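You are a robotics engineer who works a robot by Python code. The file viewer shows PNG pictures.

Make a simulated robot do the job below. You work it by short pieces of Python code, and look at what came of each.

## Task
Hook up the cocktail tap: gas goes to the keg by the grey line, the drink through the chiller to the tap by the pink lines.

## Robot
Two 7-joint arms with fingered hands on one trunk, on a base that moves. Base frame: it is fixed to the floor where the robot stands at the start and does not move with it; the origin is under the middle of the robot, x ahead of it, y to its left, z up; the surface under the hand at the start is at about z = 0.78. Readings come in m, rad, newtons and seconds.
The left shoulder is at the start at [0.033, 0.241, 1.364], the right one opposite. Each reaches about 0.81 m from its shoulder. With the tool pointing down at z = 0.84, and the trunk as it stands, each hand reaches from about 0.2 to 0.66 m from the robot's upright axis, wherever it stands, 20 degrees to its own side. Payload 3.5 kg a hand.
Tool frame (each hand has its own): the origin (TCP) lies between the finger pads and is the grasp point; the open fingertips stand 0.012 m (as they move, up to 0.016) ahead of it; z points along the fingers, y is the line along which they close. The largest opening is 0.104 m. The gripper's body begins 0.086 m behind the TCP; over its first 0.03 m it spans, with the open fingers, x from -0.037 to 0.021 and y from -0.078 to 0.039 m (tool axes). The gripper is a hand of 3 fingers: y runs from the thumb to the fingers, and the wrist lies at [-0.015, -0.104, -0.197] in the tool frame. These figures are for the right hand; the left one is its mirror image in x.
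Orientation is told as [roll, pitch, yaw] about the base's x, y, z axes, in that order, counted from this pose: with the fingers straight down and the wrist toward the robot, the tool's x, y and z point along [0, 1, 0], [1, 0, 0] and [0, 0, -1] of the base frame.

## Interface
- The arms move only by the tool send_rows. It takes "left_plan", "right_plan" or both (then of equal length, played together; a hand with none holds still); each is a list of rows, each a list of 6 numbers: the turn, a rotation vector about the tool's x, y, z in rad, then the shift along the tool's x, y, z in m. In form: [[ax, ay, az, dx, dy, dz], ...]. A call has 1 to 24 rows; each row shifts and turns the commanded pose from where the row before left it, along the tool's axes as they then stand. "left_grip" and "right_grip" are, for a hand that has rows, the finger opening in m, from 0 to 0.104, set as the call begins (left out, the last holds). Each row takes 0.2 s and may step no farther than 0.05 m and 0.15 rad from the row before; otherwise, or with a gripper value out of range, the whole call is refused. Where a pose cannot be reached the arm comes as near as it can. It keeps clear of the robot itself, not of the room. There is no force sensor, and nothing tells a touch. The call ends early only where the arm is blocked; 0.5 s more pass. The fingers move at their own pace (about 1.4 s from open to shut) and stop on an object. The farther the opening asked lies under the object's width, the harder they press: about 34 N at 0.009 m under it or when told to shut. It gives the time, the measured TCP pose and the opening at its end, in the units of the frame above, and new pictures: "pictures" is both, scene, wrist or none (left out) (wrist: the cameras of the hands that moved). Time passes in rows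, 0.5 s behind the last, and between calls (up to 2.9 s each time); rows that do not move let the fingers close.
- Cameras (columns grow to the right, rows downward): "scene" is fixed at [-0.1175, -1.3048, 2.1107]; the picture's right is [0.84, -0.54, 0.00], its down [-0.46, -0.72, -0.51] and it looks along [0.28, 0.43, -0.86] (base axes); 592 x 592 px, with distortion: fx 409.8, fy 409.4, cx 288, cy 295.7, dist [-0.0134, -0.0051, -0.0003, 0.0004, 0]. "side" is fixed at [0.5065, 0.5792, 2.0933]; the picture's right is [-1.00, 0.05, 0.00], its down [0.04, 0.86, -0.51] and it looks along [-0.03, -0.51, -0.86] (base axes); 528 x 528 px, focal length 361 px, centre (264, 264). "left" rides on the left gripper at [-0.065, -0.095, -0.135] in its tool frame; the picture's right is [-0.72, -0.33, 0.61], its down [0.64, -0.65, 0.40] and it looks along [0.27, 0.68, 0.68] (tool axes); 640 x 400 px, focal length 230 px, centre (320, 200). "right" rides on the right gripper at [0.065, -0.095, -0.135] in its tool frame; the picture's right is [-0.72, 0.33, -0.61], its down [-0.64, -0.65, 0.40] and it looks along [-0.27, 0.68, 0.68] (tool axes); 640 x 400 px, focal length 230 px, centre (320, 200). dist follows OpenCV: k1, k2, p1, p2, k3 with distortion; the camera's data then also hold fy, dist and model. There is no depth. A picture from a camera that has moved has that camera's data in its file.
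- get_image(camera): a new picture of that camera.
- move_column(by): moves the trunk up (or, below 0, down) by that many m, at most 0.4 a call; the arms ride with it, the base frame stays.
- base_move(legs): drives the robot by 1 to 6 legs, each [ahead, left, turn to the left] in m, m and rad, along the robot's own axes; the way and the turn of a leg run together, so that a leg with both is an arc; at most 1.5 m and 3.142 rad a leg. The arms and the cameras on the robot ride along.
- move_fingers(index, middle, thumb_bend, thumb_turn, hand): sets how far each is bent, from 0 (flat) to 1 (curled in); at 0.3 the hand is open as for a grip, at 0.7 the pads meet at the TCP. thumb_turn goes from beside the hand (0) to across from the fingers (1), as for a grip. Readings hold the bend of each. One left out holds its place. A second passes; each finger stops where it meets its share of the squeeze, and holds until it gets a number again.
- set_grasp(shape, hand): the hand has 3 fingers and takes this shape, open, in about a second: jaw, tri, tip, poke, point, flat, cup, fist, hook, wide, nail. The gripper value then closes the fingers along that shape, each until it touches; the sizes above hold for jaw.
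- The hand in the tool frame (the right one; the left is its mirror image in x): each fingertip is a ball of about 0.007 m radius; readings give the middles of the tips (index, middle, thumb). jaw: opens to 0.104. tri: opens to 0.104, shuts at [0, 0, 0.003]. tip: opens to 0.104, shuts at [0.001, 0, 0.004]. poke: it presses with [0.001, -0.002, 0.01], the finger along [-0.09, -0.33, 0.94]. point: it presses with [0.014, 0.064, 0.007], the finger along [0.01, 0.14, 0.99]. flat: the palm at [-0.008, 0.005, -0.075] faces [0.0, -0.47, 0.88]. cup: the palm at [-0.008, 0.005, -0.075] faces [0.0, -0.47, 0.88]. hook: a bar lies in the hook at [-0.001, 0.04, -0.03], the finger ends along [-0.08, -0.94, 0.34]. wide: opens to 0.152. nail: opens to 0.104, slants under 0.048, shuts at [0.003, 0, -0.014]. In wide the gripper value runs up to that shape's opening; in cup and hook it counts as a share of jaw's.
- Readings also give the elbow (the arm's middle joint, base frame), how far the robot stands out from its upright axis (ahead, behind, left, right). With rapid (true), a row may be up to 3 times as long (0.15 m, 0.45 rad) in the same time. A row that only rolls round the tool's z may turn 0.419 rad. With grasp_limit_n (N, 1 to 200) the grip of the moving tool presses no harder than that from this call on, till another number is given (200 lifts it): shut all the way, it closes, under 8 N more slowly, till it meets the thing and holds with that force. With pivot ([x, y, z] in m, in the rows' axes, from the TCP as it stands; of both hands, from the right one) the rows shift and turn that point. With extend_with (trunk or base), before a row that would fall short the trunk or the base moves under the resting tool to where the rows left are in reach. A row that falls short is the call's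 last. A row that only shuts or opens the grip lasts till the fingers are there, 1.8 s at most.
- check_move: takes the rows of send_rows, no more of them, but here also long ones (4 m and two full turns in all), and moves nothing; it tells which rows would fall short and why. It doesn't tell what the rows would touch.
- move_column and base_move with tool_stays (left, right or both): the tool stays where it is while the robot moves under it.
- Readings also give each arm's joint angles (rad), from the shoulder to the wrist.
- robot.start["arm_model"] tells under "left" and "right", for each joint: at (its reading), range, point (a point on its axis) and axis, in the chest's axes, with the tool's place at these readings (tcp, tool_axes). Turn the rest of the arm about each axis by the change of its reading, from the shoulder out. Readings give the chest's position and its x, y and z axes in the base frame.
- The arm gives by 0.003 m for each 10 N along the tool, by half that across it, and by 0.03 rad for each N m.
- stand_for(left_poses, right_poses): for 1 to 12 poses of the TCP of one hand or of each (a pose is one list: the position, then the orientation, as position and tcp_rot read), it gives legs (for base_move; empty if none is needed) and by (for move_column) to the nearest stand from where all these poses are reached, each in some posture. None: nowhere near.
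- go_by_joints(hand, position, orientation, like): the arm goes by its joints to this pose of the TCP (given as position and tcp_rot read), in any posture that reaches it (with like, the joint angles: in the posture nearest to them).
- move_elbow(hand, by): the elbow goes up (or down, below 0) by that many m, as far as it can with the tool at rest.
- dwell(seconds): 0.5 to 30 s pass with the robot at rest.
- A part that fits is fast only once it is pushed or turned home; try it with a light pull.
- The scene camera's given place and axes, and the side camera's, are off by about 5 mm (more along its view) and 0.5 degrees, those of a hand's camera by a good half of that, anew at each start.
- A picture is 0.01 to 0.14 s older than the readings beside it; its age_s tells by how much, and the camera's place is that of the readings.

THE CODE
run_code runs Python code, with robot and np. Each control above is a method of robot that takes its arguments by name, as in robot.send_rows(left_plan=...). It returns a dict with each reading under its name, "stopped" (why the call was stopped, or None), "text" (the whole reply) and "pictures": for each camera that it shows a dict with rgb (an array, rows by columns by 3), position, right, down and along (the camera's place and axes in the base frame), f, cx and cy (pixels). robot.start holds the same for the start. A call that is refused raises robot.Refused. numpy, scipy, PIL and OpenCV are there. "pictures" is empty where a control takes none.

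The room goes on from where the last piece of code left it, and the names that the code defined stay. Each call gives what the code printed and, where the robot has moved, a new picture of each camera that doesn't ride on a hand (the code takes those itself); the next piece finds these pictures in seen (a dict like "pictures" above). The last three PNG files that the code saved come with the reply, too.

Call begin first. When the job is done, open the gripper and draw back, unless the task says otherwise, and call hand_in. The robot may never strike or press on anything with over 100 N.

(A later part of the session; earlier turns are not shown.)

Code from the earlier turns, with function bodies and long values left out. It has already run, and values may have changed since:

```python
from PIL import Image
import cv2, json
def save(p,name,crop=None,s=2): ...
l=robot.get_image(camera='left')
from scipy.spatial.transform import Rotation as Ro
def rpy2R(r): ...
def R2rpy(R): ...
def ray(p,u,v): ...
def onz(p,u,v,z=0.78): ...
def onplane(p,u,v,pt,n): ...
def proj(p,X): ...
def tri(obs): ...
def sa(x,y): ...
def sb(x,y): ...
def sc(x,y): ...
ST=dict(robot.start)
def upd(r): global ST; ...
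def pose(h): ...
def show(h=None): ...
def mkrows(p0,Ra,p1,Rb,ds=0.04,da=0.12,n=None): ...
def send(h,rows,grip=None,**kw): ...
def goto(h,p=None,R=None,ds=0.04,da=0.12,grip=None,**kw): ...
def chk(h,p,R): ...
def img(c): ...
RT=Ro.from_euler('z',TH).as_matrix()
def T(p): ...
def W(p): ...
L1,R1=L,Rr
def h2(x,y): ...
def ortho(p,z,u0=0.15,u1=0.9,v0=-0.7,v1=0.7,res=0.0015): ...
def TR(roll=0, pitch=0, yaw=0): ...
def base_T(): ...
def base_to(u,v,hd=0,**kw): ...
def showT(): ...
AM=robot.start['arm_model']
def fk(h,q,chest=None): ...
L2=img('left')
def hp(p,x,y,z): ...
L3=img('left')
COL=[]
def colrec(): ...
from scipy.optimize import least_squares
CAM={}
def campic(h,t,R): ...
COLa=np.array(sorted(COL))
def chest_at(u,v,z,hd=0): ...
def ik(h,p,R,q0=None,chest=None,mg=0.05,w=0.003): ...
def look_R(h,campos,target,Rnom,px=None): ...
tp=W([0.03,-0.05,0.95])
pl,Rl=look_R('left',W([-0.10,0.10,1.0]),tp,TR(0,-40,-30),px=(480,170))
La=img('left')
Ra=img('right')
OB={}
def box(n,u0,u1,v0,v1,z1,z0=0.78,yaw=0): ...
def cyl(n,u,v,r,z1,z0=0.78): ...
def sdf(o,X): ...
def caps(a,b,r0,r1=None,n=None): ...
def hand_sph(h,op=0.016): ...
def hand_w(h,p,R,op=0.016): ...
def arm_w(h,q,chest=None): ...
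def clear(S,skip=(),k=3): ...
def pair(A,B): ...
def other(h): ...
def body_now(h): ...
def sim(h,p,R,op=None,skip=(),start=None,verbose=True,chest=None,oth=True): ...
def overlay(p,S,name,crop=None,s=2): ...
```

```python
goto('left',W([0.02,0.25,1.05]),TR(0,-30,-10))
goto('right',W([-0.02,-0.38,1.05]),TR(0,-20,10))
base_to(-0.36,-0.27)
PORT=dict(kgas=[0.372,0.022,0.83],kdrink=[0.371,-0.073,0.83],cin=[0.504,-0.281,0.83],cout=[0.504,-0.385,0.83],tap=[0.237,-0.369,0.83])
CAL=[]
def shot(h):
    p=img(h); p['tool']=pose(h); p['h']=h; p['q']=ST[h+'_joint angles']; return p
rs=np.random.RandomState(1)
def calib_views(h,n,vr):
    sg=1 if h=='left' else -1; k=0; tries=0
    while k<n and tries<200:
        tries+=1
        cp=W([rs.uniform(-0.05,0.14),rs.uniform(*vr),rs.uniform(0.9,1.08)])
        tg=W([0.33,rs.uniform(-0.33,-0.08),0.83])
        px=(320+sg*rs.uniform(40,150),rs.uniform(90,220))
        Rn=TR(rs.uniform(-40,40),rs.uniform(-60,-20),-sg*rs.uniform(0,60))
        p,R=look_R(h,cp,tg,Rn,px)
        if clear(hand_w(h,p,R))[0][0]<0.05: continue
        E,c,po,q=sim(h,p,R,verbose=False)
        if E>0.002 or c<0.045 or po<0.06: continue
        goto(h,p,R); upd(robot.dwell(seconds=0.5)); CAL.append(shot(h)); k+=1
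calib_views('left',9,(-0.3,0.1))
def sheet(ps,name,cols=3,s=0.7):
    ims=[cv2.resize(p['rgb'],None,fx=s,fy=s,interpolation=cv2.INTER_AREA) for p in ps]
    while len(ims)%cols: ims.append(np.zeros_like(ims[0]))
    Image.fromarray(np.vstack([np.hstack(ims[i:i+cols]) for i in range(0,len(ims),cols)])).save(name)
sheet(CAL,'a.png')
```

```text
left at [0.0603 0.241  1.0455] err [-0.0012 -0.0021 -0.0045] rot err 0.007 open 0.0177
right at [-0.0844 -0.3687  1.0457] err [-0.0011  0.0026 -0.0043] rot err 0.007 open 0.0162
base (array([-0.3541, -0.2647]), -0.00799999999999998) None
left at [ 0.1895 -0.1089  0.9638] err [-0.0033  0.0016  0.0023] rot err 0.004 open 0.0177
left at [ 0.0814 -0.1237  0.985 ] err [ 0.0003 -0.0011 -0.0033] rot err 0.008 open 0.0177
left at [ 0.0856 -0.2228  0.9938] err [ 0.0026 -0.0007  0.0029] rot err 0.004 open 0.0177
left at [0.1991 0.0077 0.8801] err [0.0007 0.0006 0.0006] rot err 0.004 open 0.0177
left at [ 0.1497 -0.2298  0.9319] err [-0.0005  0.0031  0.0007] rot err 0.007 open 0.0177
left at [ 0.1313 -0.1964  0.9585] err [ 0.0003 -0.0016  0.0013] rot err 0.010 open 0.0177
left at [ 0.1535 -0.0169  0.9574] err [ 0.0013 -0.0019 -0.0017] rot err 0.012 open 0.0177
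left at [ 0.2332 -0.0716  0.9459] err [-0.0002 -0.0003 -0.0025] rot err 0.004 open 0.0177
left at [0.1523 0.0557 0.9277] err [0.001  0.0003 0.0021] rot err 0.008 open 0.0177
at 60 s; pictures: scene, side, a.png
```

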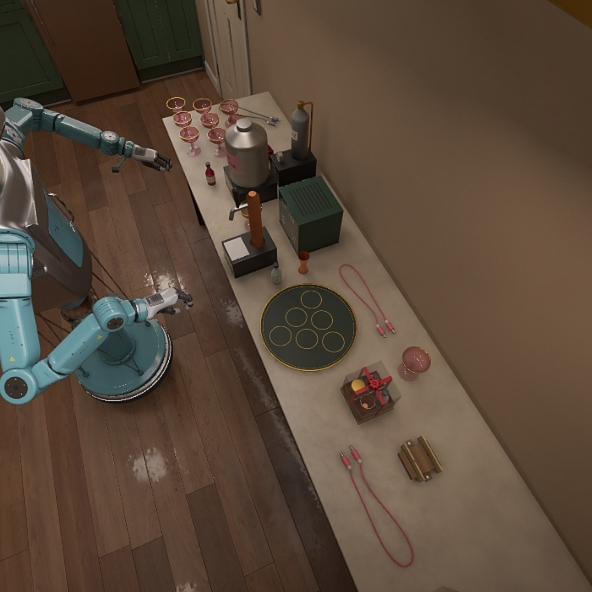

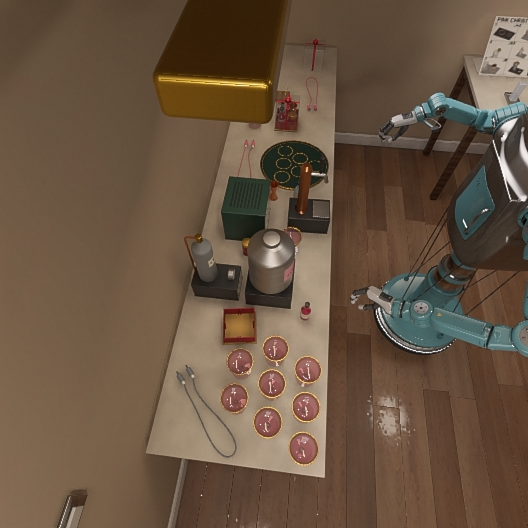

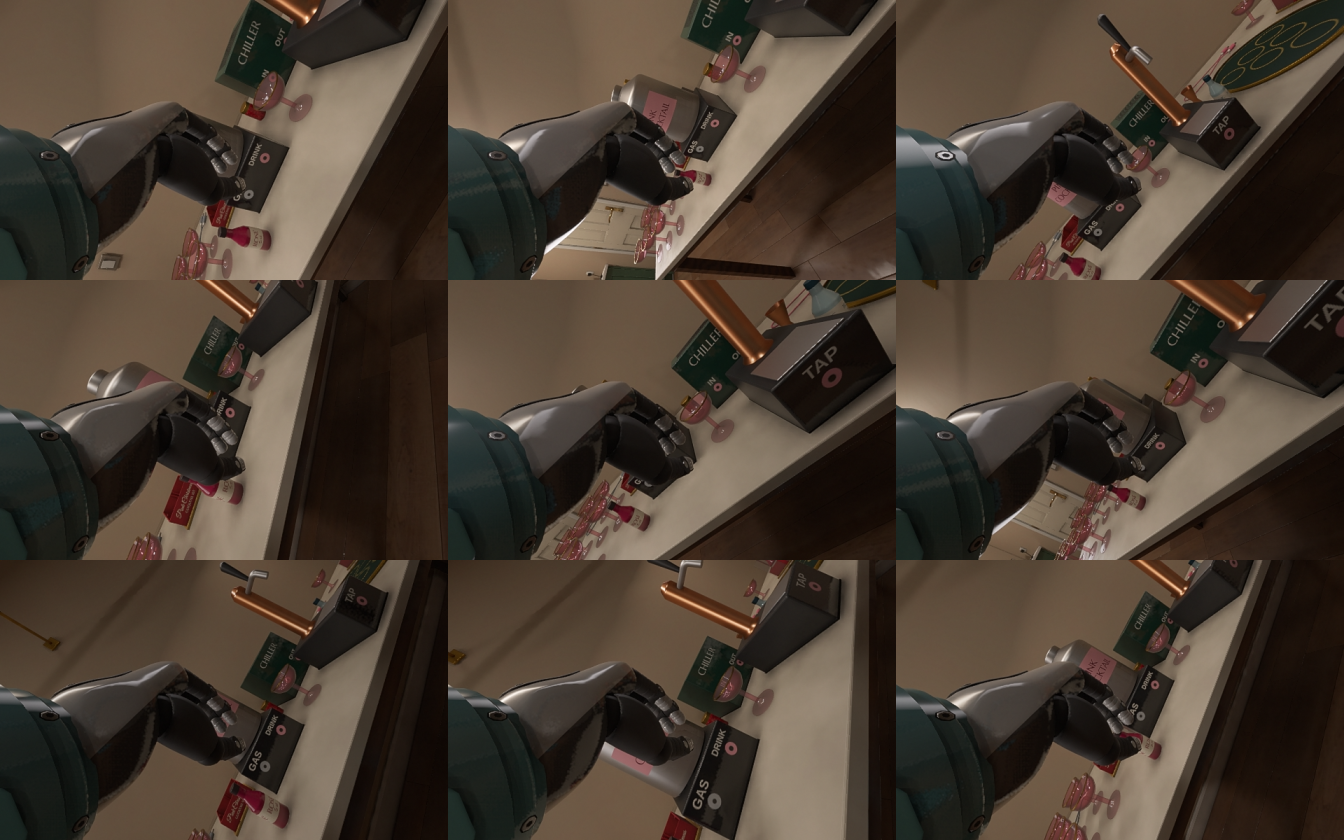

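```python
CMD={}; LOG=[]
def reset(h=None):
    for hh in ([h] if h else ['left','right']):
        p,R=pose(hh); CMD[hh]=[p,R,1]
def fuse(h,maxn=8):
    p,R=pose(h); c=CMD[h]; e=p-c[0]; er=Ro.from_matrix(R@c[1].T).as_rotvec()
    LOG.append((h,e,er))
    if np.linalg.norm(e)>0.008 or np.linalg.norm(er)>0.03:
        print('!! big residual',T(e),er); reset(h); return e,er
    c[2]=min(c[2]+1,maxn); c[0]=c[0]+e/c[2]; c[1]=Ro.from_rotvec(er/c[2]).as_matrix()@c[1]
    return e,er
def goto(h,p=None,R=None,ds=0.04,da=0.12,grip=None,fz=True,n=None,**kw):
    p0,Ra,_=CMD[h]
    p=p0.copy() if p is None else np.array(p,float); R=Ra.copy() if R is None else R
    r=send(h,mkrows(p0,Ra,p,R,ds,da,n),grip,**kw)
    CMD[h][0]=p.copy();CMD[h][1]=R.copy()
    p2,R2=pose(h)
    pf=fk(h,ST[h+'_joint angles'])[0]
    print(h,'T',T(p2),'err mm',(T(p2-p)*1000).round(1),'fk',(T(pf-p)*1000).round(1),'rot',(T(Ro.from_matrix(R2@R.T).as_rotvec())*1000).round(0),'open',ST[h+'_opening'])
    if r['stopped']: reset(h)
    elif fz: fuse(h)
    return r
def shot(h):
    p=img(h); p['tool']=pose(h); p['cmd']=(CMD[h][0].copy(),CMD[h][1].copy()); p['h']=h; p['q']=ST[h+'_joint angles']; p['chest']=(np.array(ST['chest position']),np.array(ST['chest axes']).T); return p
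_base_to=base_to
def base_to(*a,**k):
    r=_base_to(*a,**k); reset(); return r
def column(by,**k):
    r=upd(robot.move_column(by=by,**k)); reset(); print('chest',T(ST['chest position']),r['stopped']); return r
reset()
goto('left',W([0.03,0.15,1.05]),TR(0,-30,0))
base_to(-0.36,-0.05)
calib_views('right',10,(-0.45,-0.05))
sheet(CAL[9:],'a.png',cols=4,s=0.6)
```

```text
left T [0.0243 0.1495 1.0511] err mm [-5.7 -0.5  1.1] fk [-3.3  0.2  1.3] rot [ 0. -5.  3.] open 0.0177
base (array([-0.3599, -0.0503]), -0.011999999999999983) None
right T [ 0.2249 -0.2664  0.9344] err mm [1.3 2.4 3.3] fk [0.8 2.1 2.9] rot [1. 1. 1.] open 0.0162
right T [ 0.1748 -0.1956  0.9748] err mm [-0.1 -2.8 -3.2] fk [-2.1 -3.7 -2.6] rot [ 3. -1. -0.] open 0.0162
right T [ 0.1728 -0.2459  0.9153] err mm [-1.  -2.6  0.1] fk [-1.8 -1.8 -0.3] rot [ 1. -0.  2.] open 0.0162
right T [ 0.1438 -0.2126  0.9373] err mm [-1.1  0.4 -0.5] fk [-0.6  0.3 -0.7] rot [-1. -3.  1.] open 0.0162
right T [ 0.1302 -0.4297  0.9227] err mm [-2.3 -2.5  1.7] fk [-3.1 -2.7  1.2] rot [ 1. -2. -0.] open 0.0162
right T [ 0.1505 -0.3856  0.9741] err mm [1.5 0.6 3.4] fk [-0.3 -0.7  2.7] rot [ 1.  5. -2.] open 0.0162
right T [ 0.135  -0.2654  0.8604] err mm [-4.3 -0.6 -0.4] fk [-5.3 -1.4 -0. ] rot [ 0.  2. -0.] open 0.0162
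right T [ 0.1839 -0.1967  1.0363] err mm [-1.  -0.2  1.5] fk [-2.1  0.3 -1. ] rot [-4. -3.  0.] open 0.0162
right T [ 0.1331 -0.2348  1.0365] err mm [ 1.6  0.9 -1.9] fk [ 0.9  1.4 -0.8] rot [2. 1. 1.] open 0.0162
right T [ 0.0301 -0.2236  1.0019] err mm [ 2.4  0.6 -1. ] fk [ 0.3  0.2 -0.1] rot [ 0. -0. -1.] open 0.0162
at 87 s; pictures: scene, side, a.png
```

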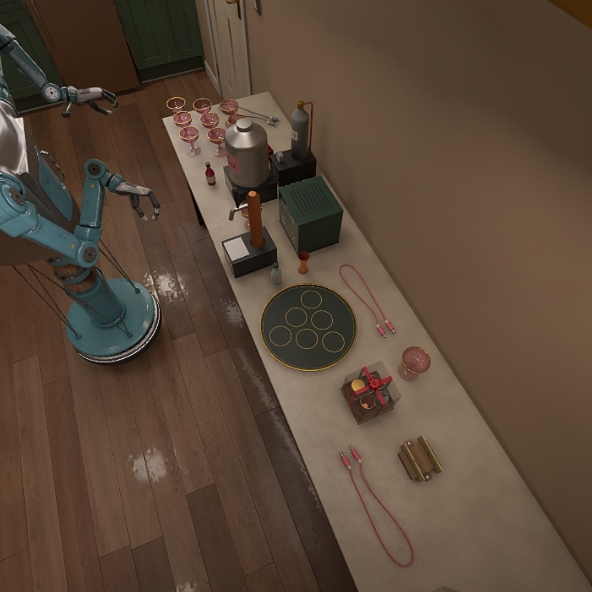

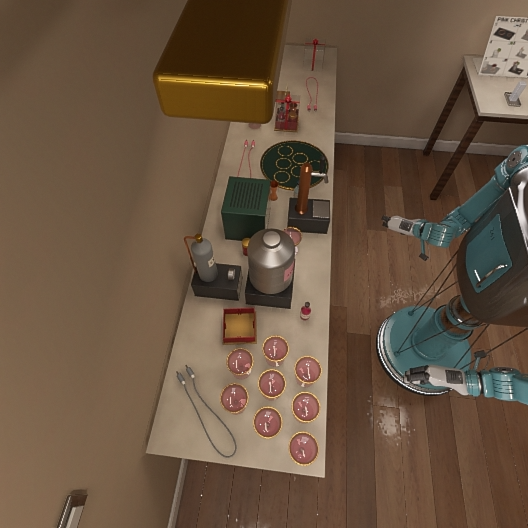

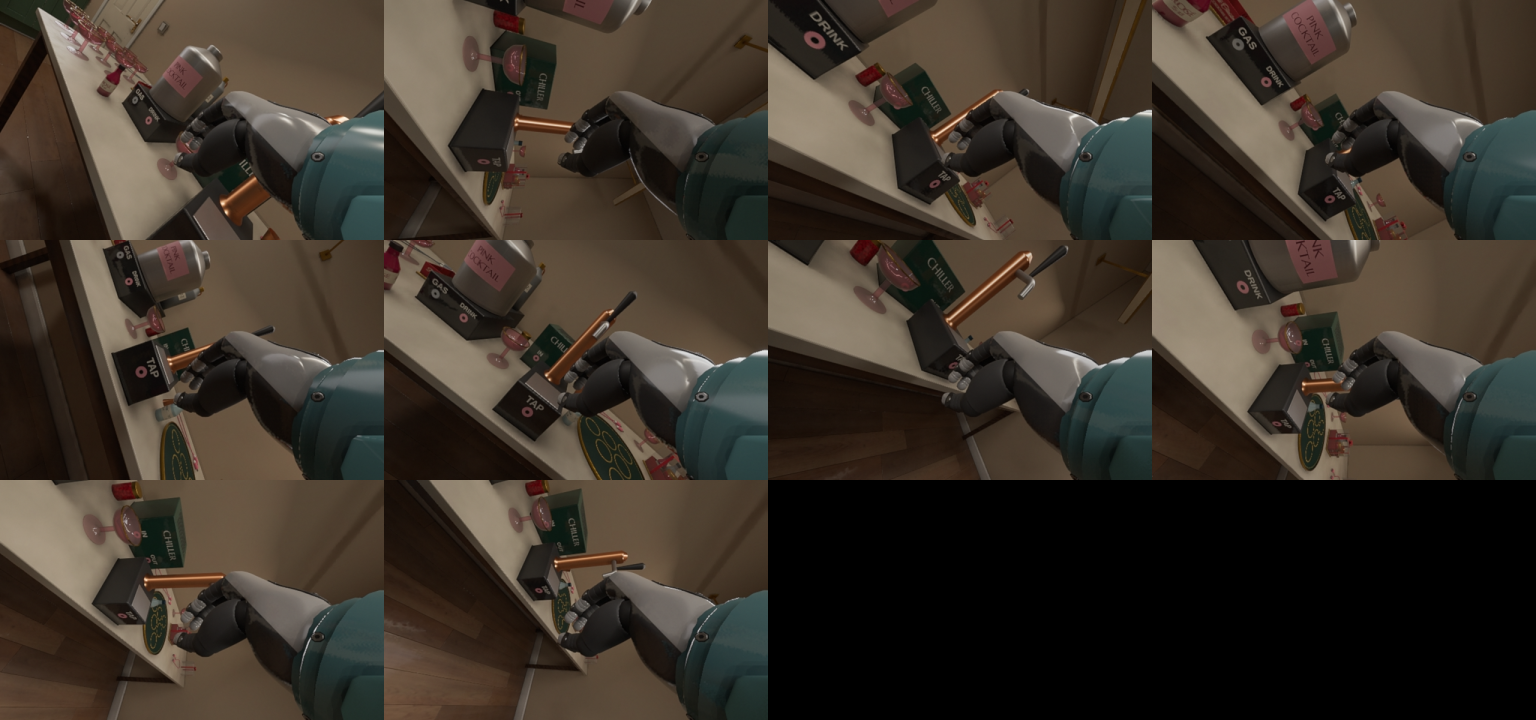

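```python
def rect(p,c,e1,e2,half=0.025,res=0.00025):
    n=int(round(half/res)); a=np.arange(-n,n+1)*res
    A,B=np.meshgrid(a,a)
    X=np.array(c)+A[...,None]*np.array(e1)+B[...,None]*np.array(e2)
    d=X-p['position']; w=d@p['along']
    mx=(p['cx']+p['f']*(d@p['right'])/w).astype(np.float32); my=(p['cy']+p['f']*(d@p['down'])/w).astype(np.float32)
    mx[w<0]=-10
    return cv2.remap(p['rgb'],mx,my,cv2.INTER_CUBIC)
def ringfind(p,c,nrm=None,half=0.025,ro=0.0108,ri=0.0036):
    nrm=W([-1,0,0]) if nrm is None else nrm
    e2=np.array([0,0,-1.]); e1=np.cross(e2,-nrm); e1/=np.linalg.norm(e1)
    res=0.00025; im=rect(p,c,e1,e2,half,res); g=im[...,0].astype(np.float32)
    m=int(0.015/res); a=np.arange(-m,m+1)*res; r=np.hypot(*np.meshgrid(a,a))
    t=cv2.GaussianBlur(((r<ro)&(r>ri)).astype(np.float32),(0,0),3)
    sc=cv2.matchTemplate(g,t,cv2.TM_CCOEFF_NORMED); y,x=np.unravel_index(sc.argmax(),sc.shape)
    n=im.shape[0]//2; dx=(x+m-n)*res; dy=(y+m-n)*res
    X=c+dx*e1+dy*e2
    vis=im.copy(); cv2.circle(vis,(x+m,y+m),int(ro/res),(0,255,0),1)
    return proj(p,X),float(sc.max()),vis,X
OBS=[];vis=[]
for i,p in enumerate(CAL):
    for n,c in PORT.items():
        uv=proj(p,W(c))
        if not(8<uv[0]<632 and 8<uv[1]<392): continue
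        uv2,s,v,X=ringfind(p,W(c))
        if s>0.8:
            OBS.append((i,n,uv2,s)); cv2.putText(v,'%d %s %.2f'%(i,n,s),(2,14),0,0.5,(255,255,0)); vis.append({'rgb':v})
print(len(OBS)); sheet(vis,'a.png',cols=9,s=0.8)
```

```text
45
at 87 s; pictures: a.png
```

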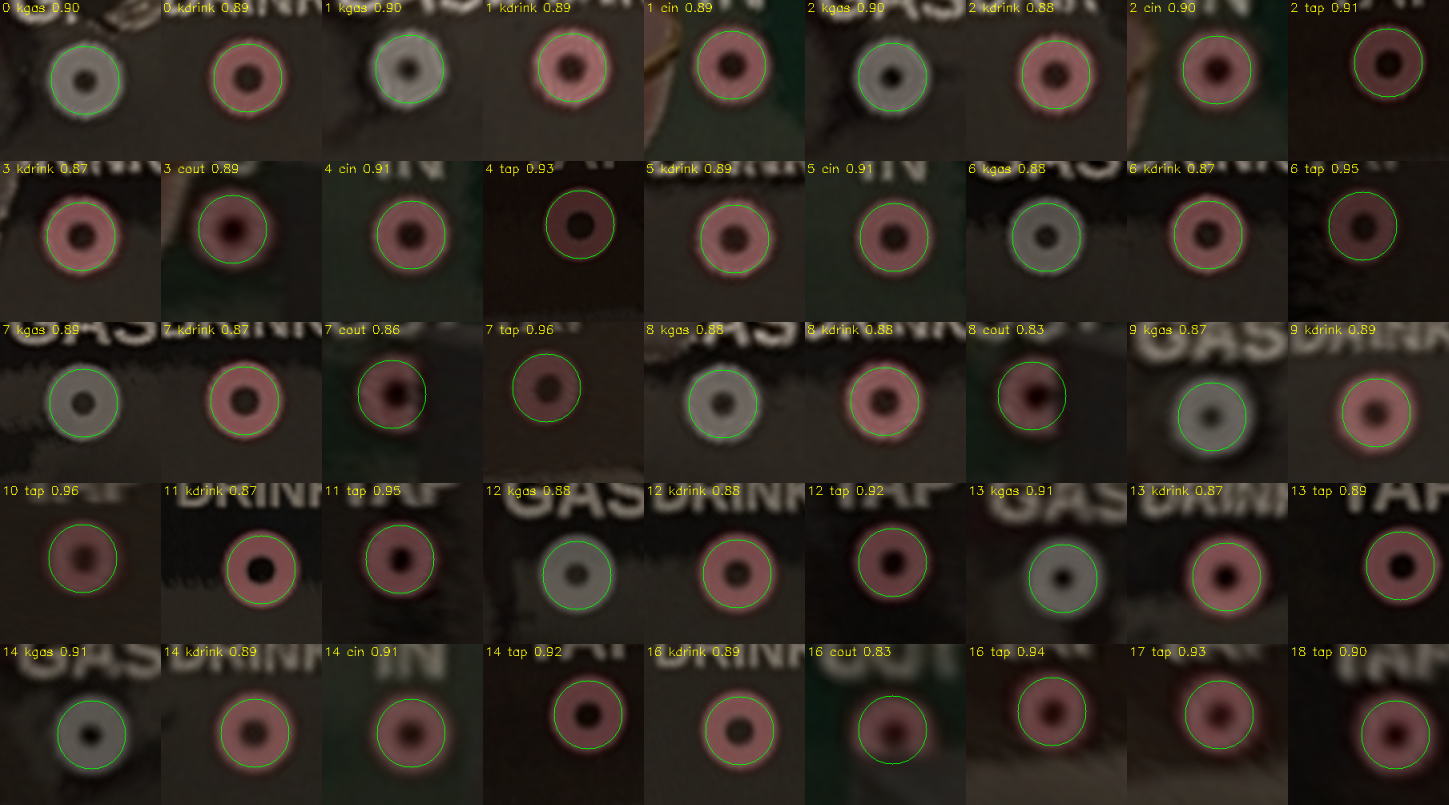

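```python
OBS=[]
for i,p in enumerate(CAL):
    for n,c in PORT.items():
        uv=proj(p,W(c))
        if not(8<uv[0]<632 and 8<uv[1]<392): continue
        uv2,s,v,X=ringfind(p,W(c),ro=0.012,ri=0.0037 if n=='kgas' else 0.0044)
        if s>0.8 and not(n=='cout' and i in(7,8,16)): OBS.append((i,n,uv2,s))
for h in ['left','right']:
    cs=np.array([p['tool'][1].T@(p['position']-p['tool'][0]) for p in CAL if p['h']==h]); print(h,cs.mean(0),cs.std(0))
names=list(PORT)
def corr(p,x):
    M=np.stack([p['right'],p['down'],p['along']],1); M2=M@Ro.from_rotvec(x[3:6]).as_matrix()
    q=dict(p); q.update(position=p['position']+M@x[:3],right=M2[:,0],down=M2[:,1],along=M2[:,2]); return q
def res(x,pv=False):
    cx={'left':x[:6],'right':x[6:12]}; Pp=x[12:27].reshape(5,3); r=[]
    for i,n,uv,s in OBS:
        p=corr(CAL[i],cx[CAL[i]['h']]+(x[27+6*i:33+6*i] if pv else 0)); r.append((proj(p,W(Pp[names.index(n)]))-uv)/0.2)
    pr=[x[:12]/np.tile([.003]*3+[.006]*3,2)]
    if pv: pr.append(x[27:]/np.tile([.0004]*3+[.001]*3,len(CAL)))
    return np.concatenate(r+pr)
x0=np.r_[np.zeros(12),np.array([PORT[n] for n in names]).ravel()]
s=least_squares(res,x0,x_scale=0.001); print('rms px',np.sqrt(np.mean(s.fun[:2*len(OBS)]**2))*0.2); print(s.x[:12].reshape(2,6)*1000); print(s.x[12:27].reshape(5,3))
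s2=least_squares(res,np.r_[s.x,np.zeros(6*len(CAL))],args=(True,),x_scale=0.001); print('rms px',np.sqrt(np.mean(s2.fun[:2*len(OBS)]**2))*0.2); print(s2.x[:12].reshape(2,6)*1000); print(s2.x[12:27].reshape(5,3)); print(s2.x[27:].reshape(-1,6).std(0)*1000)
cov=np.linalg.inv(s2.jac.T@s2.jac); print(np.sqrt(np.diag(cov))[:27]*1000)
```

```text
left [-0.0651 -0.0947 -0.1347] [0.0008 0.0006 0.0013]
right [ 0.0646 -0.0953 -0.1348] [0.0009 0.0007 0.0009]
rms px 0.3631937082527279
[[-1.534  -0.2048 -1.7862 -0.7599  7.2532  1.3798]
 [ 0.6322 -1.9892 -7.2141 -1.5332  8.8382 -1.1245]]
[[  0.3743   0.0219   0.8277]
 [  0.3733  -0.0749   0.8282]
 [  0.5079  -0.2859   0.8288]
 [ 14.27   -13.5843  -2.8082]
 [  0.2411  -0.3788   0.8291]]
rms px 0.06840361066645004
[[-1.1883 -0.5751 -1.5484 -0.9816  4.5901  1.3768]
 [ 1.9855 -0.9015 -5.947   1.5565  6.3202  1.292 ]]
[[  0.3741   0.0217   0.8289]
 [  0.3736  -0.0748   0.8291]
 [  0.5075  -0.2852   0.8296]
 [ 21.3957 -20.3483  -4.6481]
 [  0.2419  -0.379    0.8295]]
[0.2357 0.1904 0.2257 0.533  0.6498 0.2609]
code16:25: RuntimeWarning: invalid value encountered in sqrt
  cov=np.linalg.inv(s2.jac.T@s2.jac); print(np.sqrt(np.diag(cov))[:27]*1000)
[0.9086 0.9642 0.7691 1.7471 1.8255 1.727  0.8594 0.9316 0.8272 1.6982 1.7078 1.789  0.7169 0.7693 0.8802 0.5395 0.7236 0.8068 2.7501 0.7473 1.2804
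    nan    nan    nan 0.5944 0.6962 0.7952]
at 87 s; pictures: none, as the robot has not moved
```

```python
OBS=[o for o in OBS if o[1]!='cout']
def res(x,pv=False,sp=.0004,sr=.001):
    cx={'left':x[:6],'right':x[6:12]}; Pp=x[12:27].reshape(5,3); r=[]
    for i,n,uv,s in OBS:
        p=corr(CAL[i],cx[CAL[i]['h']]+(x[27+6*i:33+6*i] if pv else 0)); r.append((proj(p,W(Pp[names.index(n)]))-uv)/0.15)
    pr=[x[:12]/np.tile([.003,.003,.005]+[.006]*3,2),(Pp[3]-PORT['cout'])/0.01]
    if pv: pr.append(x[27:]/np.tile([sp]*3+[sr]*3,len(CAL)))
    return np.concatenate(r+pr)
for sp,sr in[(.0002,.0005),(.0005,.001),(.001,.003)]:
    s2=least_squares(res,np.r_[x0,np.zeros(6*len(CAL))],args=(True,sp,sr),x_scale=0.001)
    J=s2.jac; ev=-s2.cost-0.5*np.linalg.slogdet(J.T@J)[1]-len(CAL)*3*(np.log(sp)+np.log(sr))
    print(sp,sr,'evidence',ev); print(s2.x[:12].reshape(2,6)*1000); print(s2.x[12:27].reshape(5,3))
    if sp==.0005: sol=s2.x
CX={'left':sol[:6],'right':sol[6:12]}
for n in names:
    if n!='cout': PORT[n]=sol[12:27].reshape(5,3)[names.index(n)]
for h in ['left','right']:
    ps=[p for p in CAL if p['h']==h]
    cs=np.array([p['tool'][1].T@(p['position']-p['tool'][0]) for p in ps])
    Ms=Ro.from_matrix([p['tool'][1].T@np.stack([p['right'],p['down'],p['along']],1) for p in ps])
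    print(h,(Ms*Ms.mean().inv()).as_rotvec().std(0),Ms.mean().as_matrix())
    CAM[h]=(np.array([-0.065 if h=='left' else 0.065,-0.095,-0.135]),Ms.mean().as_matrix())
def tool_from(p):
    c,Rc=CAM[p['h']]; M=np.stack([p['right0'],p['down0'],p['along0']],1) if 'right0' in p else np.stack([p['right'],p['down'],p['along']],1)
    R=Ro.from_matrix(M@Rc.T).as_matrix(); return p.get('position0',p['position'])-R@c,R
for p in CAL[9:]:
    t,R=tool_from(p); f=fk('right',p['q'],p['chest'])
    print(((t-p['tool'][0])*1000).round(1),((t-f[0])*1000).round(1),(Ro.from_matrix(R@f[1].T).as_rotvec()*1000).round(1))
```

```text
0.0002 0.0005 evidence -307.7557525433957
[[-1.4156 -0.3284 -1.8021 -0.9239  5.526   1.4153]
 [ 1.6142 -1.1301 -6.5842  0.7882  7.0379  0.8362]]
[[ 0.3741  0.0219  0.8285]
 [ 0.3735 -0.0746  0.8288]
 [ 0.5076 -0.2853  0.8292]
 [ 0.504  -0.385   0.83  ]
 [ 0.2416 -0.379   0.8292]]
0.0005 0.001 evidence -284.9705070871569
[[-1.2653 -0.4567 -1.7973 -1.1306  4.6095  1.4443]
 [ 1.9247 -0.814  -6.1924  1.7285  6.377   1.4673]]
[[ 0.3741  0.0219  0.8288]
 [ 0.3736 -0.0745  0.829 ]
 [ 0.5074 -0.2851  0.8295]
 [ 0.504  -0.385   0.83  ]
 [ 0.2419 -0.3791  0.8293]]
0.001 0.003 evidence -306.1601459348735
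[[-0.7926 -0.5071 -1.4718 -1.29    3.7361  0.96  ]
 [ 1.8739 -0.3504 -5.573   2.9192  5.8658  1.5829]]
[[ 0.3742  0.0218  0.8286]
 [ 0.3738 -0.0747  0.8289]
 [ 0.5075 -0.285   0.8296]
 [ 0.504  -0.385   0.83  ]
 [ 0.2423 -0.3791  0.8292]]
left [0.0008 0.0015 0.001 ] [[-0.7188  0.6411  0.2689]
 [-0.3258 -0.6523  0.6844]
 [ 0.6141  0.4043  0.6777]]
right [0.0012 0.0015 0.0016] [[-0.7192 -0.6409 -0.2684]
 [ 0.3268 -0.6529  0.6834]
 [-0.6132  0.4037  0.679 ]]
[ 0.5 -1.2 -0.5] [ 1.6 -1.   1. ] [-0.6 -4.  -0.3]
[-1.1 -0.   0.2] [ 1.  -0.  -0.7] [-1.2 -0.6  0.5]
[ 0.9 -1.2  0. ] [ 1.2 -1.  -0.3] [-3.2 -0.3  1.2]
[ 1.3 -1.4 -0. ] [ 0.4 -1.1 -0.4] [-0.9 -0.7  1. ]
[-0.3  0.4 -0.5] [ 0.4  0.6 -0.4] [ 2.5 -0.2 -0. ]
[-0.8 -0.8 -1.3] [ 1.6 -0.2  0. ] [ 1.5 -0.2  0.4]
[-0.3  0.3  0.1] [ 0.6  0.8 -0.1] [ 0.3 -0.5  1.5]
[-0.5  0.6 -2. ] [0.  0.5 0.1] [-1.6 -2.   0.8]
[0.2 0.9 1.8] [1.2 0.2 0.9] [ 0.5 -0.2 -0.4]
[-1.5 -0.4  0.4] [ 0.3 -0.  -0.5] [0.1 0.5 0.2]
at 87 s; pictures: none, as the robot has not moved
```

```python
def fix(p,h):
    q=corr(p,CX[h]); 
    for k in('position','right','down','along'): q[k+'0']=p[k]
    q['h']=h; return q
def shot(h):
    p=fix(img(h),h); t,R=tool_from(p); t2,R2=pose(h); t3,R3,_,_=fk(h,ST[h+'_joint angles'])
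    tm=(t+t2+t3)/3; Rm=Ro.from_matrix([R,R2,R3]).mean().as_matrix()
    p['tool']=(tm,Rm); p['oth']=pose(other(h)); p['q']=ST[h+'_joint angles']; return p
L0=fix(l['pictures']['left'],'left');L1=fix(L1,'left');L2=fix(L2,'left');L3=fix(L3,'left');R1=fix(R1,'right')
def base_chk(u,v):
    (u0,v0),_=base_T(); S=np.vstack([body_now('left'),body_now('right')]); w=[]
    for t in np.linspace(0,1,15):
        S2=S.copy(); S2[:,:3]+=W([t*(u-u0),t*(v-v0),0]); w+=clear(S2)
    w=sorted(w); print('base path',w[0]); return w[0][0]
def go(h,pT,R,op=None,skip=(),mn=0.02,**kw):
    E,c,po,q=sim(h,W(pT),R,op=op,skip=skip)
    if E>0.004 or c<mn or po<0.015: raise RuntimeError('unsafe')
    return goto(h,W(pT),R,grip=op,**kw)
def bgo(u,v,mn=0.03,**kw):
    if base_chk(u,v)<mn: raise RuntimeError('unsafe base')
    return base_to(u,v,**kw)
(u,v),_=base_T()
go('right',[u+0.42,v-0.28,1.28],TR(0,-45,10))
go('left',[u+0.48,v+0.2,1.22],TR(0,-35,-10),op=0.1)
bgo(-0.36,0.2); bgo(-0.01,0.2); showT()
for n,a,b in [('box br',(847,455),(993,352)),('box bl',(845,628),(956,485)),('box fr',(1059,450),(1249,326)),('box fl',(1097,677),(1243,517)),('gas fl t',(918,350),(1085,243)),('gas bl t',(698,357),(858,277)),('gas fr t',(934,222),(1137,137)),('gas bl b',(741,399),(897,339)),('gas fl b',(941,406),(1122,331)),('keg bl t',(973,363),(1147,243)),('gauge',(887,267),(1068,168))]:
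    X,e=tri([(L2,*h2(*a)),(L3,*h2(*b))]); print(n,T(X),e)
```

```text
sim right ikerr 0.0541 [(0.1933, 'h:spout'), (0.2448, 'h:tapb'), (0.2814, 'h:tower'), (0.2831, 'a:spout')] other 0.277 q [ 0.84  0.18  0.44  2.51  0.67 -1.96 -0.05]
Traceback (most recent call last):
  File "code18", line 24, in <module>
    go('right',[u+0.42,v-0.28,1.28],TR(0,-45,10))
    ~~^^^^^^^^^^^^^^^^^^^^^^^^^^^^^^^^^^^^^^^^^^^
  File "code18", line 18, in go
    if E>0.004 or c<mn or po<0.015: raise RuntimeError('unsafe')
                                    ^^^^^^^^^^^^^^^^^^^^^^^^^^^^
RuntimeError: unsafe
at 87 s; pictures: none, as the robot has not moved
```

```python
showT()
for pt,R in [([u+0.5,v-0.3,1.3],TR(0,-45,0)),([u+0.45,v-0.42,1.3],TR(0,-40,-10)),([u+0.3,v-0.5,1.25],TR(0,-30,-30)),([u+0.1,v-0.4,0.9],TR(0,-10,-10)),([u+0.15,v-0.42,0.95],TR(0,-10,-20))]:
    sim('right',W(pt),R); chk('right',W(pt),R)
```

```text
left T [0.0211 0.3621 1.0505] rpy [  0.1 -30.2  -0.1] open 0.0177 q [0.0, 2.087, -0.883, 2.403, -0.833, -0.848, 2.594] elb [-0.2826  0.4593  1.407 ]
right T [ 0.0304 -0.2236  1.002 ] rpy [-38.4 -11.5 -12.1] open 0.0162 q [0.314, 0.0, -0.815, 2.082, -1.016, -2.012, 0.251] elb [-0.2266 -0.271   0.9956]
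base (array([-0.3599, -0.0499]), -0.011999999999999983) chest [-0.335  -0.053   1.2832] t 86.5
sim right ikerr 0.0057 [(0.1361, 'h:spout'), (0.235, 'h:tower'), (0.2372, 'h:tapb'), (0.2755, 'a:spout')] other 0.280 q [ 0.85  0.1   0.24  2.39  0.24 -1.76 -0.09]
right hand would fall short: row 4, 5 (row 4: joint 4 at its end (1 is at the shoulder); short by 0.025 m and 0.07 rad; another posture of the arm reaches the last pose; with extend_with the robot looks for a place from which the rows are in reach)
right fingertips at the last pose, as now bent (base frame): [[0.092, -0.366, 1.307], [0.09, -0.382, 1.307], [0.069, -0.368, 1.286]]
sim right ikerr 0.0235 [(0.1645, 'h:spout'), (0.2352, 'h:tapb'), (0.2526, 'h:tower'), (0.2712, 'a:spout')] other 0.284 q [ 0.96  0.22  0.56  2.36  0.29 -1.98 -0.26]
right hand would fall short: row 3, 4, 5, 6, 7, 8 (row 3: joint 4 at its end (1 is at the shoulder); short by 0.009 m and 0.017 rad; another posture of the arm reaches the last pose; with extend_with the robot looks for a place from which the rows are in reach)
right fingertips at the last pose, as now bent (base frame): [[0.024, -0.479, 1.306], [0.018, -0.495, 1.306], [-0.001, -0.476, 1.287]]
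sim right ikerr 0.0724 [(0.2193, 'h:spout'), (0.2388, 'h:tapb'), (0.2435, 'a:spout'), (0.2914, 'h:table')] other 0.283 q [ 1.81 -0.08  1.18  2.51 -0.86 -2.   -1.65]
right hand would fall short: row 3, 4, 5, 6, 7, 8, 9 (row 3: joint 4 at its end (1 is at the shoulder); short by 0.029 m and 0.052 rad; the last pose is in reach with the trunk moved by -0.05 m; with extend_with the robot looks for a place from which the rows are in reach)
right fingertips at the last pose, as now bent (base frame): [[-0.137, -0.538, 1.253], [-0.148, -0.551, 1.253], [-0.162, -0.525, 1.239]]
sim right ikerr 0.0551 [(0.2384, 'h:tapb'), (0.2416, 'h:spout'), (0.2793, 'h:table'), (0.3506, 'a:spout')] other 0.280 q [-1.15  1.77 -0.8   2.4  -1.18 -1.5   2.56]
right hand would fall short: row 3, 4, 5, 6, 7, 8 (row 3: joint 4 at its end (1 is at the shoulder); short by 0.036 m and 0.07 rad; another posture of the arm reaches the last pose; with extend_with the robot looks for a place from which the rows are in reach)
right fingertips at the last pose, as now bent (base frame): [[-0.318, -0.4, 0.899], [-0.324, -0.416, 0.899], [-0.349, -0.395, 0.895]]
sim right ikerr 0.0729 [(0.2373, 'h:tapb'), (0.2378, 'h:spout'), (0.2808, 'h:table'), (0.3465, 'a:spout')] other 0.283 q [-1.15  0.03  0.82  2.51  0.94 -0.64 -0.18]
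right hand would fall short: row 3, 4, 5, 6, 7 (row 3: joint 4 at its end (1 is at the shoulder); short by 0.047 m and 0.087 rad; the last pose is in reach with the trunk moved by 0.05 m; with extend_with the robot looks for a place from which the rows are in reach)
right fingertips at the last pose, as now bent (base frame): [[-0.272, -0.431, 0.949], [-0.28, -0.445, 0.949], [-0.302, -0.421, 0.945]]
at 87 s; pictures: scene, side
```

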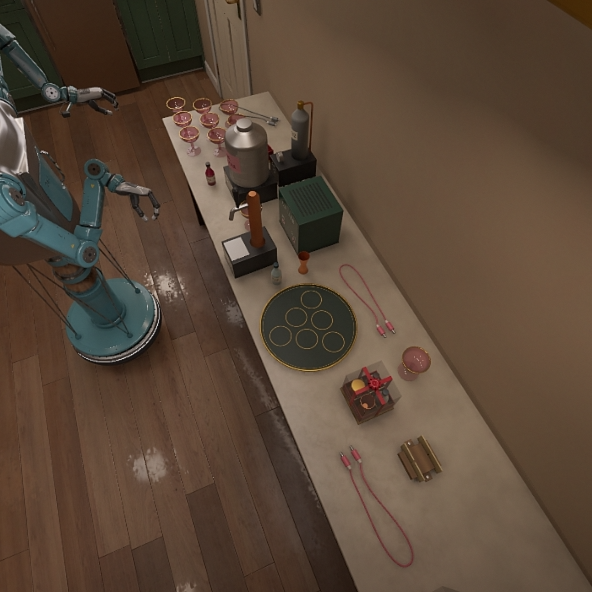

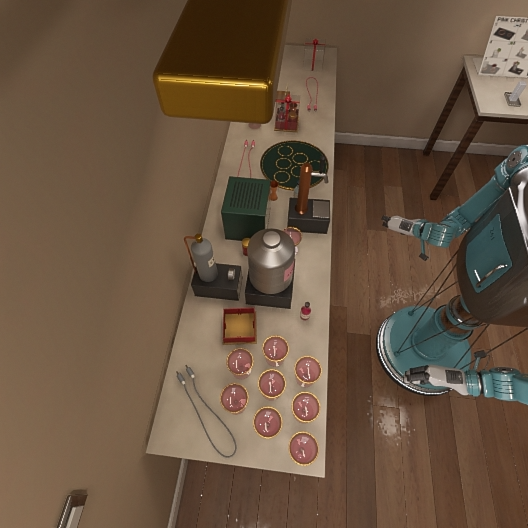

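```python
QN=np.array([0.7,0.45,-0.3,1.9,0.3,-1.2,0.3])
def gj(h,pT,R,q0=QN):
    q,e=ik(h,W(pT),R,q0,mg=0.15); print('gj',h,q.round(2),'%.4f'%e)
    if e>0.003: raise RuntimeError('noik')
    qa=np.array(ST[h+'_joint angles']); w=[]
    for t in np.linspace(0,1,12):
        qq=qa+t*(q-qa); a,B,_,_=fk(h,qq); w+=clear(np.vstack([hand_w(h,a,B,ST[h+'_opening']),arm_w(h,qq)]))
    print('joint path',sorted(w)[0])
    if sorted(w)[0][0]<0.05: raise RuntimeError('unsafe')
    r=upd(robot.go_by_joints(hand=h,position=W(pT).tolist(),orientation=R2rpy(R).tolist(),like=q.tolist())); reset(h); print(r['stopped'])
base_to(-0.45,0.0); (u,v),_=base_T()
gj('right',[u+0.55,v-0.3,1.28],TR(0,-45,0))
gj('left',[u+0.55,v+0.22,1.22],TR(0,-35,-10))
goto('left',grip=0.1); showT()
bgo(-0.36,0.2); bgo(-0.01,0.2); showT()
for n,a,b in [('box br',(847,455),(993,352)),('box bl',(845,628),(956,485)),('box fr',(1059,450),(1249,326)),('box fl',(1097,677),(1243,517)),('gas fl t',(918,350),(1085,243)),('gas bl t',(698,357),(858,277)),('gas fr t',(934,222),(1137,137)),('gas bl b',(741,399),(897,339)),('gas fl b',(941,406),(1122,331)),('keg bl t',(973,363),(1147,243)),('gauge',(887,267),(1068,168))]:
    X,e=tri([(L2,*h2(*a)),(L3,*h2(*b))]); print(n,T(X),e)
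```

```text
base (array([-0.452 , -0.0056]), -0.0069999999999999785) None
gj right [ 0.76  0.58 -0.04  2.24  0.39 -1.4   0.38] 0.0000
joint path (0.1444, 'spout')
None
gj left [ 0.75  0.51 -0.19  2.22  0.44 -1.46  0.38] 0.0000
joint path (0.2829, 'g2')
None
left T [0.0985 0.2155 1.2193] err mm [ 0.1  0.4 -0.3] fk [0.2 0.  1.1] rot [-4. -0.  0.] open 0.0951
left T [0.0985 0.2155 1.2193] rpy [ -0.2 -35.2  -9.8] open 0.0951 q [1.168, 1.035, -0.862, 2.222, 0.55, -1.143, 0.969] elb [-0.2376  0.4829  1.2199]
right T [ 0.0979 -0.3061  1.2797] rpy [  0.  -45.2   0.1] open 0.0162 q [1.105, 1.171, -0.702, 2.232, 0.464, -1.1, 1.021] elb [-0.2791 -0.5143  1.233 ]
base (array([-0.4524, -0.0054]), -0.0069999999999999785) chest [-0.4232 -0.004   1.2846] t 98.7
base path (0.172, 'spout')
base (array([-0.3576,  0.1961]), -0.016999999999999987) None
base path (0.0608, 'spout')
base (array([-0.0099,  0.2015]), -0.0069999999999999785) None
left T [0.5346 0.4192 1.2194] rpy [ -0.1 -35.2  -9.8] open 0.0951 q [1.168, 1.035, -0.862, 2.222, 0.552, -1.143, 0.969] elb [0.2015 0.6902 1.2191]
right T [ 0.5349 -0.1014  1.2808] rpy [  0.1 -45.   -0. ] open 0.0162 q [1.105, 1.171, -0.702, 2.232, 0.464, -1.1, 1.021] elb [ 0.1558 -0.3123  1.2333]
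base (array([-0.0099,  0.2015]), -0.0069999999999999785) chest [0.0131 0.2003 1.284 ] t 103.7
box br [0.6269 0.1169 0.8338] [array([-0.2,  0.1]), array([ 0.3, -0.1])]
box bl [0.6077 0.2334 0.834 ] [array([ 0.1, -0. ]), array([-0.1,  0. ])]
box fr [0.5098 0.0991 0.8336] [array([ 0.2, -0.1]), array([-0.2,  0.1])]
box fl [0.4913 0.2147 0.832 ] [array([ 0.6, -0. ]), array([-0.7,  0. ])]
gas fl t [0.5831 0.0495 0.8688] [array([-1. ,  0.4]), array([ 1.3, -0.5])]
gas bl t [0.7588 0.0511 0.8735] [array([-0., -0.]), array([0., 0.])]
gas fr t [ 0.5847 -0.058   0.8684] [array([-0.3,  0.2]), array([ 0.4, -0.2])]
gas bl b [0.7649 0.0505 0.7762] [array([ 0.2, -0.1]), array([-0.2,  0. ])]
gas fl b [0.582  0.0511 0.7786] [array([-0.3,  0.1]), array([ 0.4, -0.1])]
keg bl t [0.5514 0.0601 0.8697] [array([-0.6,  0.2]), array([ 0.8, -0.3])]
gauge [ 0.6021 -0.0024  0.8954] [array([-0.1,  0. ]), array([ 0.1, -0.1])]
at 104 s; pictures: scene, side
```

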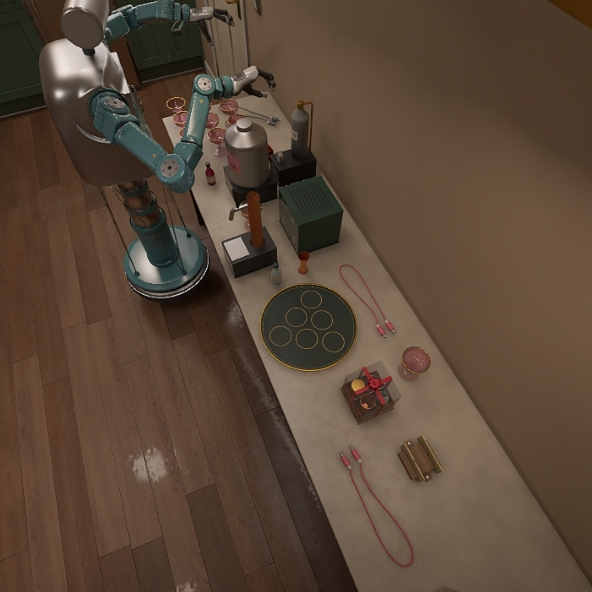

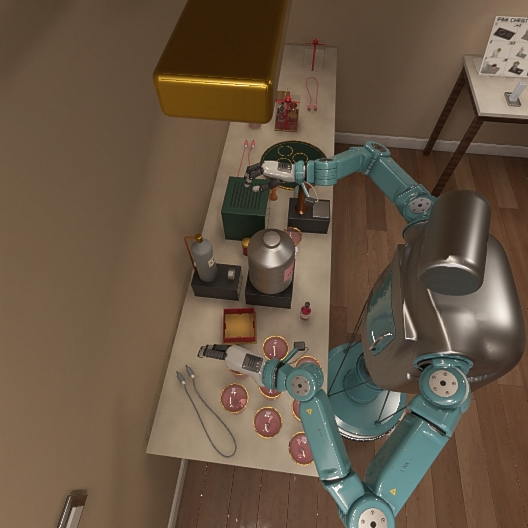

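```python
box('rbox',0.497,0.621,0.103,0.229,0.835,yaw=9)
box('kegb',0.374,0.554,-0.114,0.061,0.87); box('gasb',0.583,0.763,-0.059,0.051,0.87); box('tapb',0.242,0.422,-0.434,-0.324,0.87); cyl('tower',0.372,-0.379,0.023,1.135); box('spout',0.27,0.36,-0.392,-0.366,1.2,1.03)
def find_view(h,tg,dirs,dist,n=60,pxs=None,mnc=0.03,op=None,seed=0,top=3):
    rs=np.random.RandomState(seed); sg=1 if h=='left' else -1; out=[]; op=ST[h+'_opening'] if op is None else op
    O=body_now(other(h)); Rc=pose(h)[1]
    for i in range(n*30):
        d=np.array(dirs[0])+rs.randn(3)*dirs[1]; d/=np.linalg.norm(d); ds=rs.uniform(*dist)
        cp=W(np.array(tg)+d*ds); px=(320+sg*rs.uniform(60,230),rs.uniform(70,330))
        Rn=TR(rs.uniform(-60,60),rs.uniform(-80,10),-sg*rs.uniform(-40,100))
        p,R=look_R(h,cp,W(tg),Rn,px); H=hand_w(h,p,R,op)
        if clear(H)[0][0]<mnc or pair(H,O)<0.03: continue
        out.append((ds*8+0.5*np.linalg.norm(Ro.from_matrix(Rc.T@R).as_rotvec()),p,R,ds,px))
    out.sort(key=lambda x:x[0]); res_=[]
    for sc,p,R,ds,px in out[:n]:
        q,e=ik(h,p,R,mg=0.1)
        if e>0.001: continue
        E,c,po,q=sim(h,p,R,op=op,verbose=False)
        if E<0.002 and c>mnc*0.8 and po>0.02:
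            res_.append((T(p),R)); print('view',T(p),np.degrees(R2rpy(RT.T@R)).round(0),'d %.3f'%ds,np.round(px),'clr',c,po,q.round(2))
            if len(res_)>=top: break
    return res_
vs=find_view('left',[0.72,0.37,0.79],([-0.5,0.1,0.85],0.2),(0.15,0.24))
go('left',*vs[0]); G1=shot('left'); save(G1,'a.png')
def zoom(p,XT,name,half=50,s=8):
    c=proj(p,W(XT)); x0,y0=int(c[0]-half),int(c[1]-half)
    save(p,name,(x0,y0,x0+2*half,y0+2*half),s); return lambda x,y:(x0+(x+0.5)/s-0.5,y0+(y+0.5)/s-0.5)
z1=zoom(G1,[0.72,0.37,0.79],'b.png',70,7)
```

```text
view [0.6925 0.5048 0.859 ] [  3. -21.  15.] d 0.214 [547. 181.] clr 0.0315 0.35098773434361086 [ 0.97  0.34 -1.05  0.68 -0.06 -0.57  1.24]
view [0.691  0.4999 0.8552] [  4. -16.  21.] d 0.205 [547. 185.] clr 0.0351 0.35098773434361086 [ 1.05  0.23 -1.08  0.5   0.06 -0.65  1.19]
view [0.7001 0.4701 0.88  ] [ 12. -23.  -4.] d 0.228 [488. 193.] clr 0.0323 0.35098773434361086 [ 0.98  0.38 -1.1   0.79 -0.03 -0.49  1.  ]
sim left ikerr 0.0001 [(0.0315, 'h:g4'), (0.0343, 'a:g4'), (0.0402, 'h:g0'), (0.0486, 'h:table')] other 0.351 q [ 0.97  0.34 -1.05  0.68 -0.06 -0.57  1.24]
left T [0.6888 0.5054 0.8556] err mm [-3.7  0.6 -3.4] fk [-3.9 -0.8 -4. ] rot [-3.  2. -1.] open 0.0951
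at 107 s; pictures: scene, side, a.png, b.png
```

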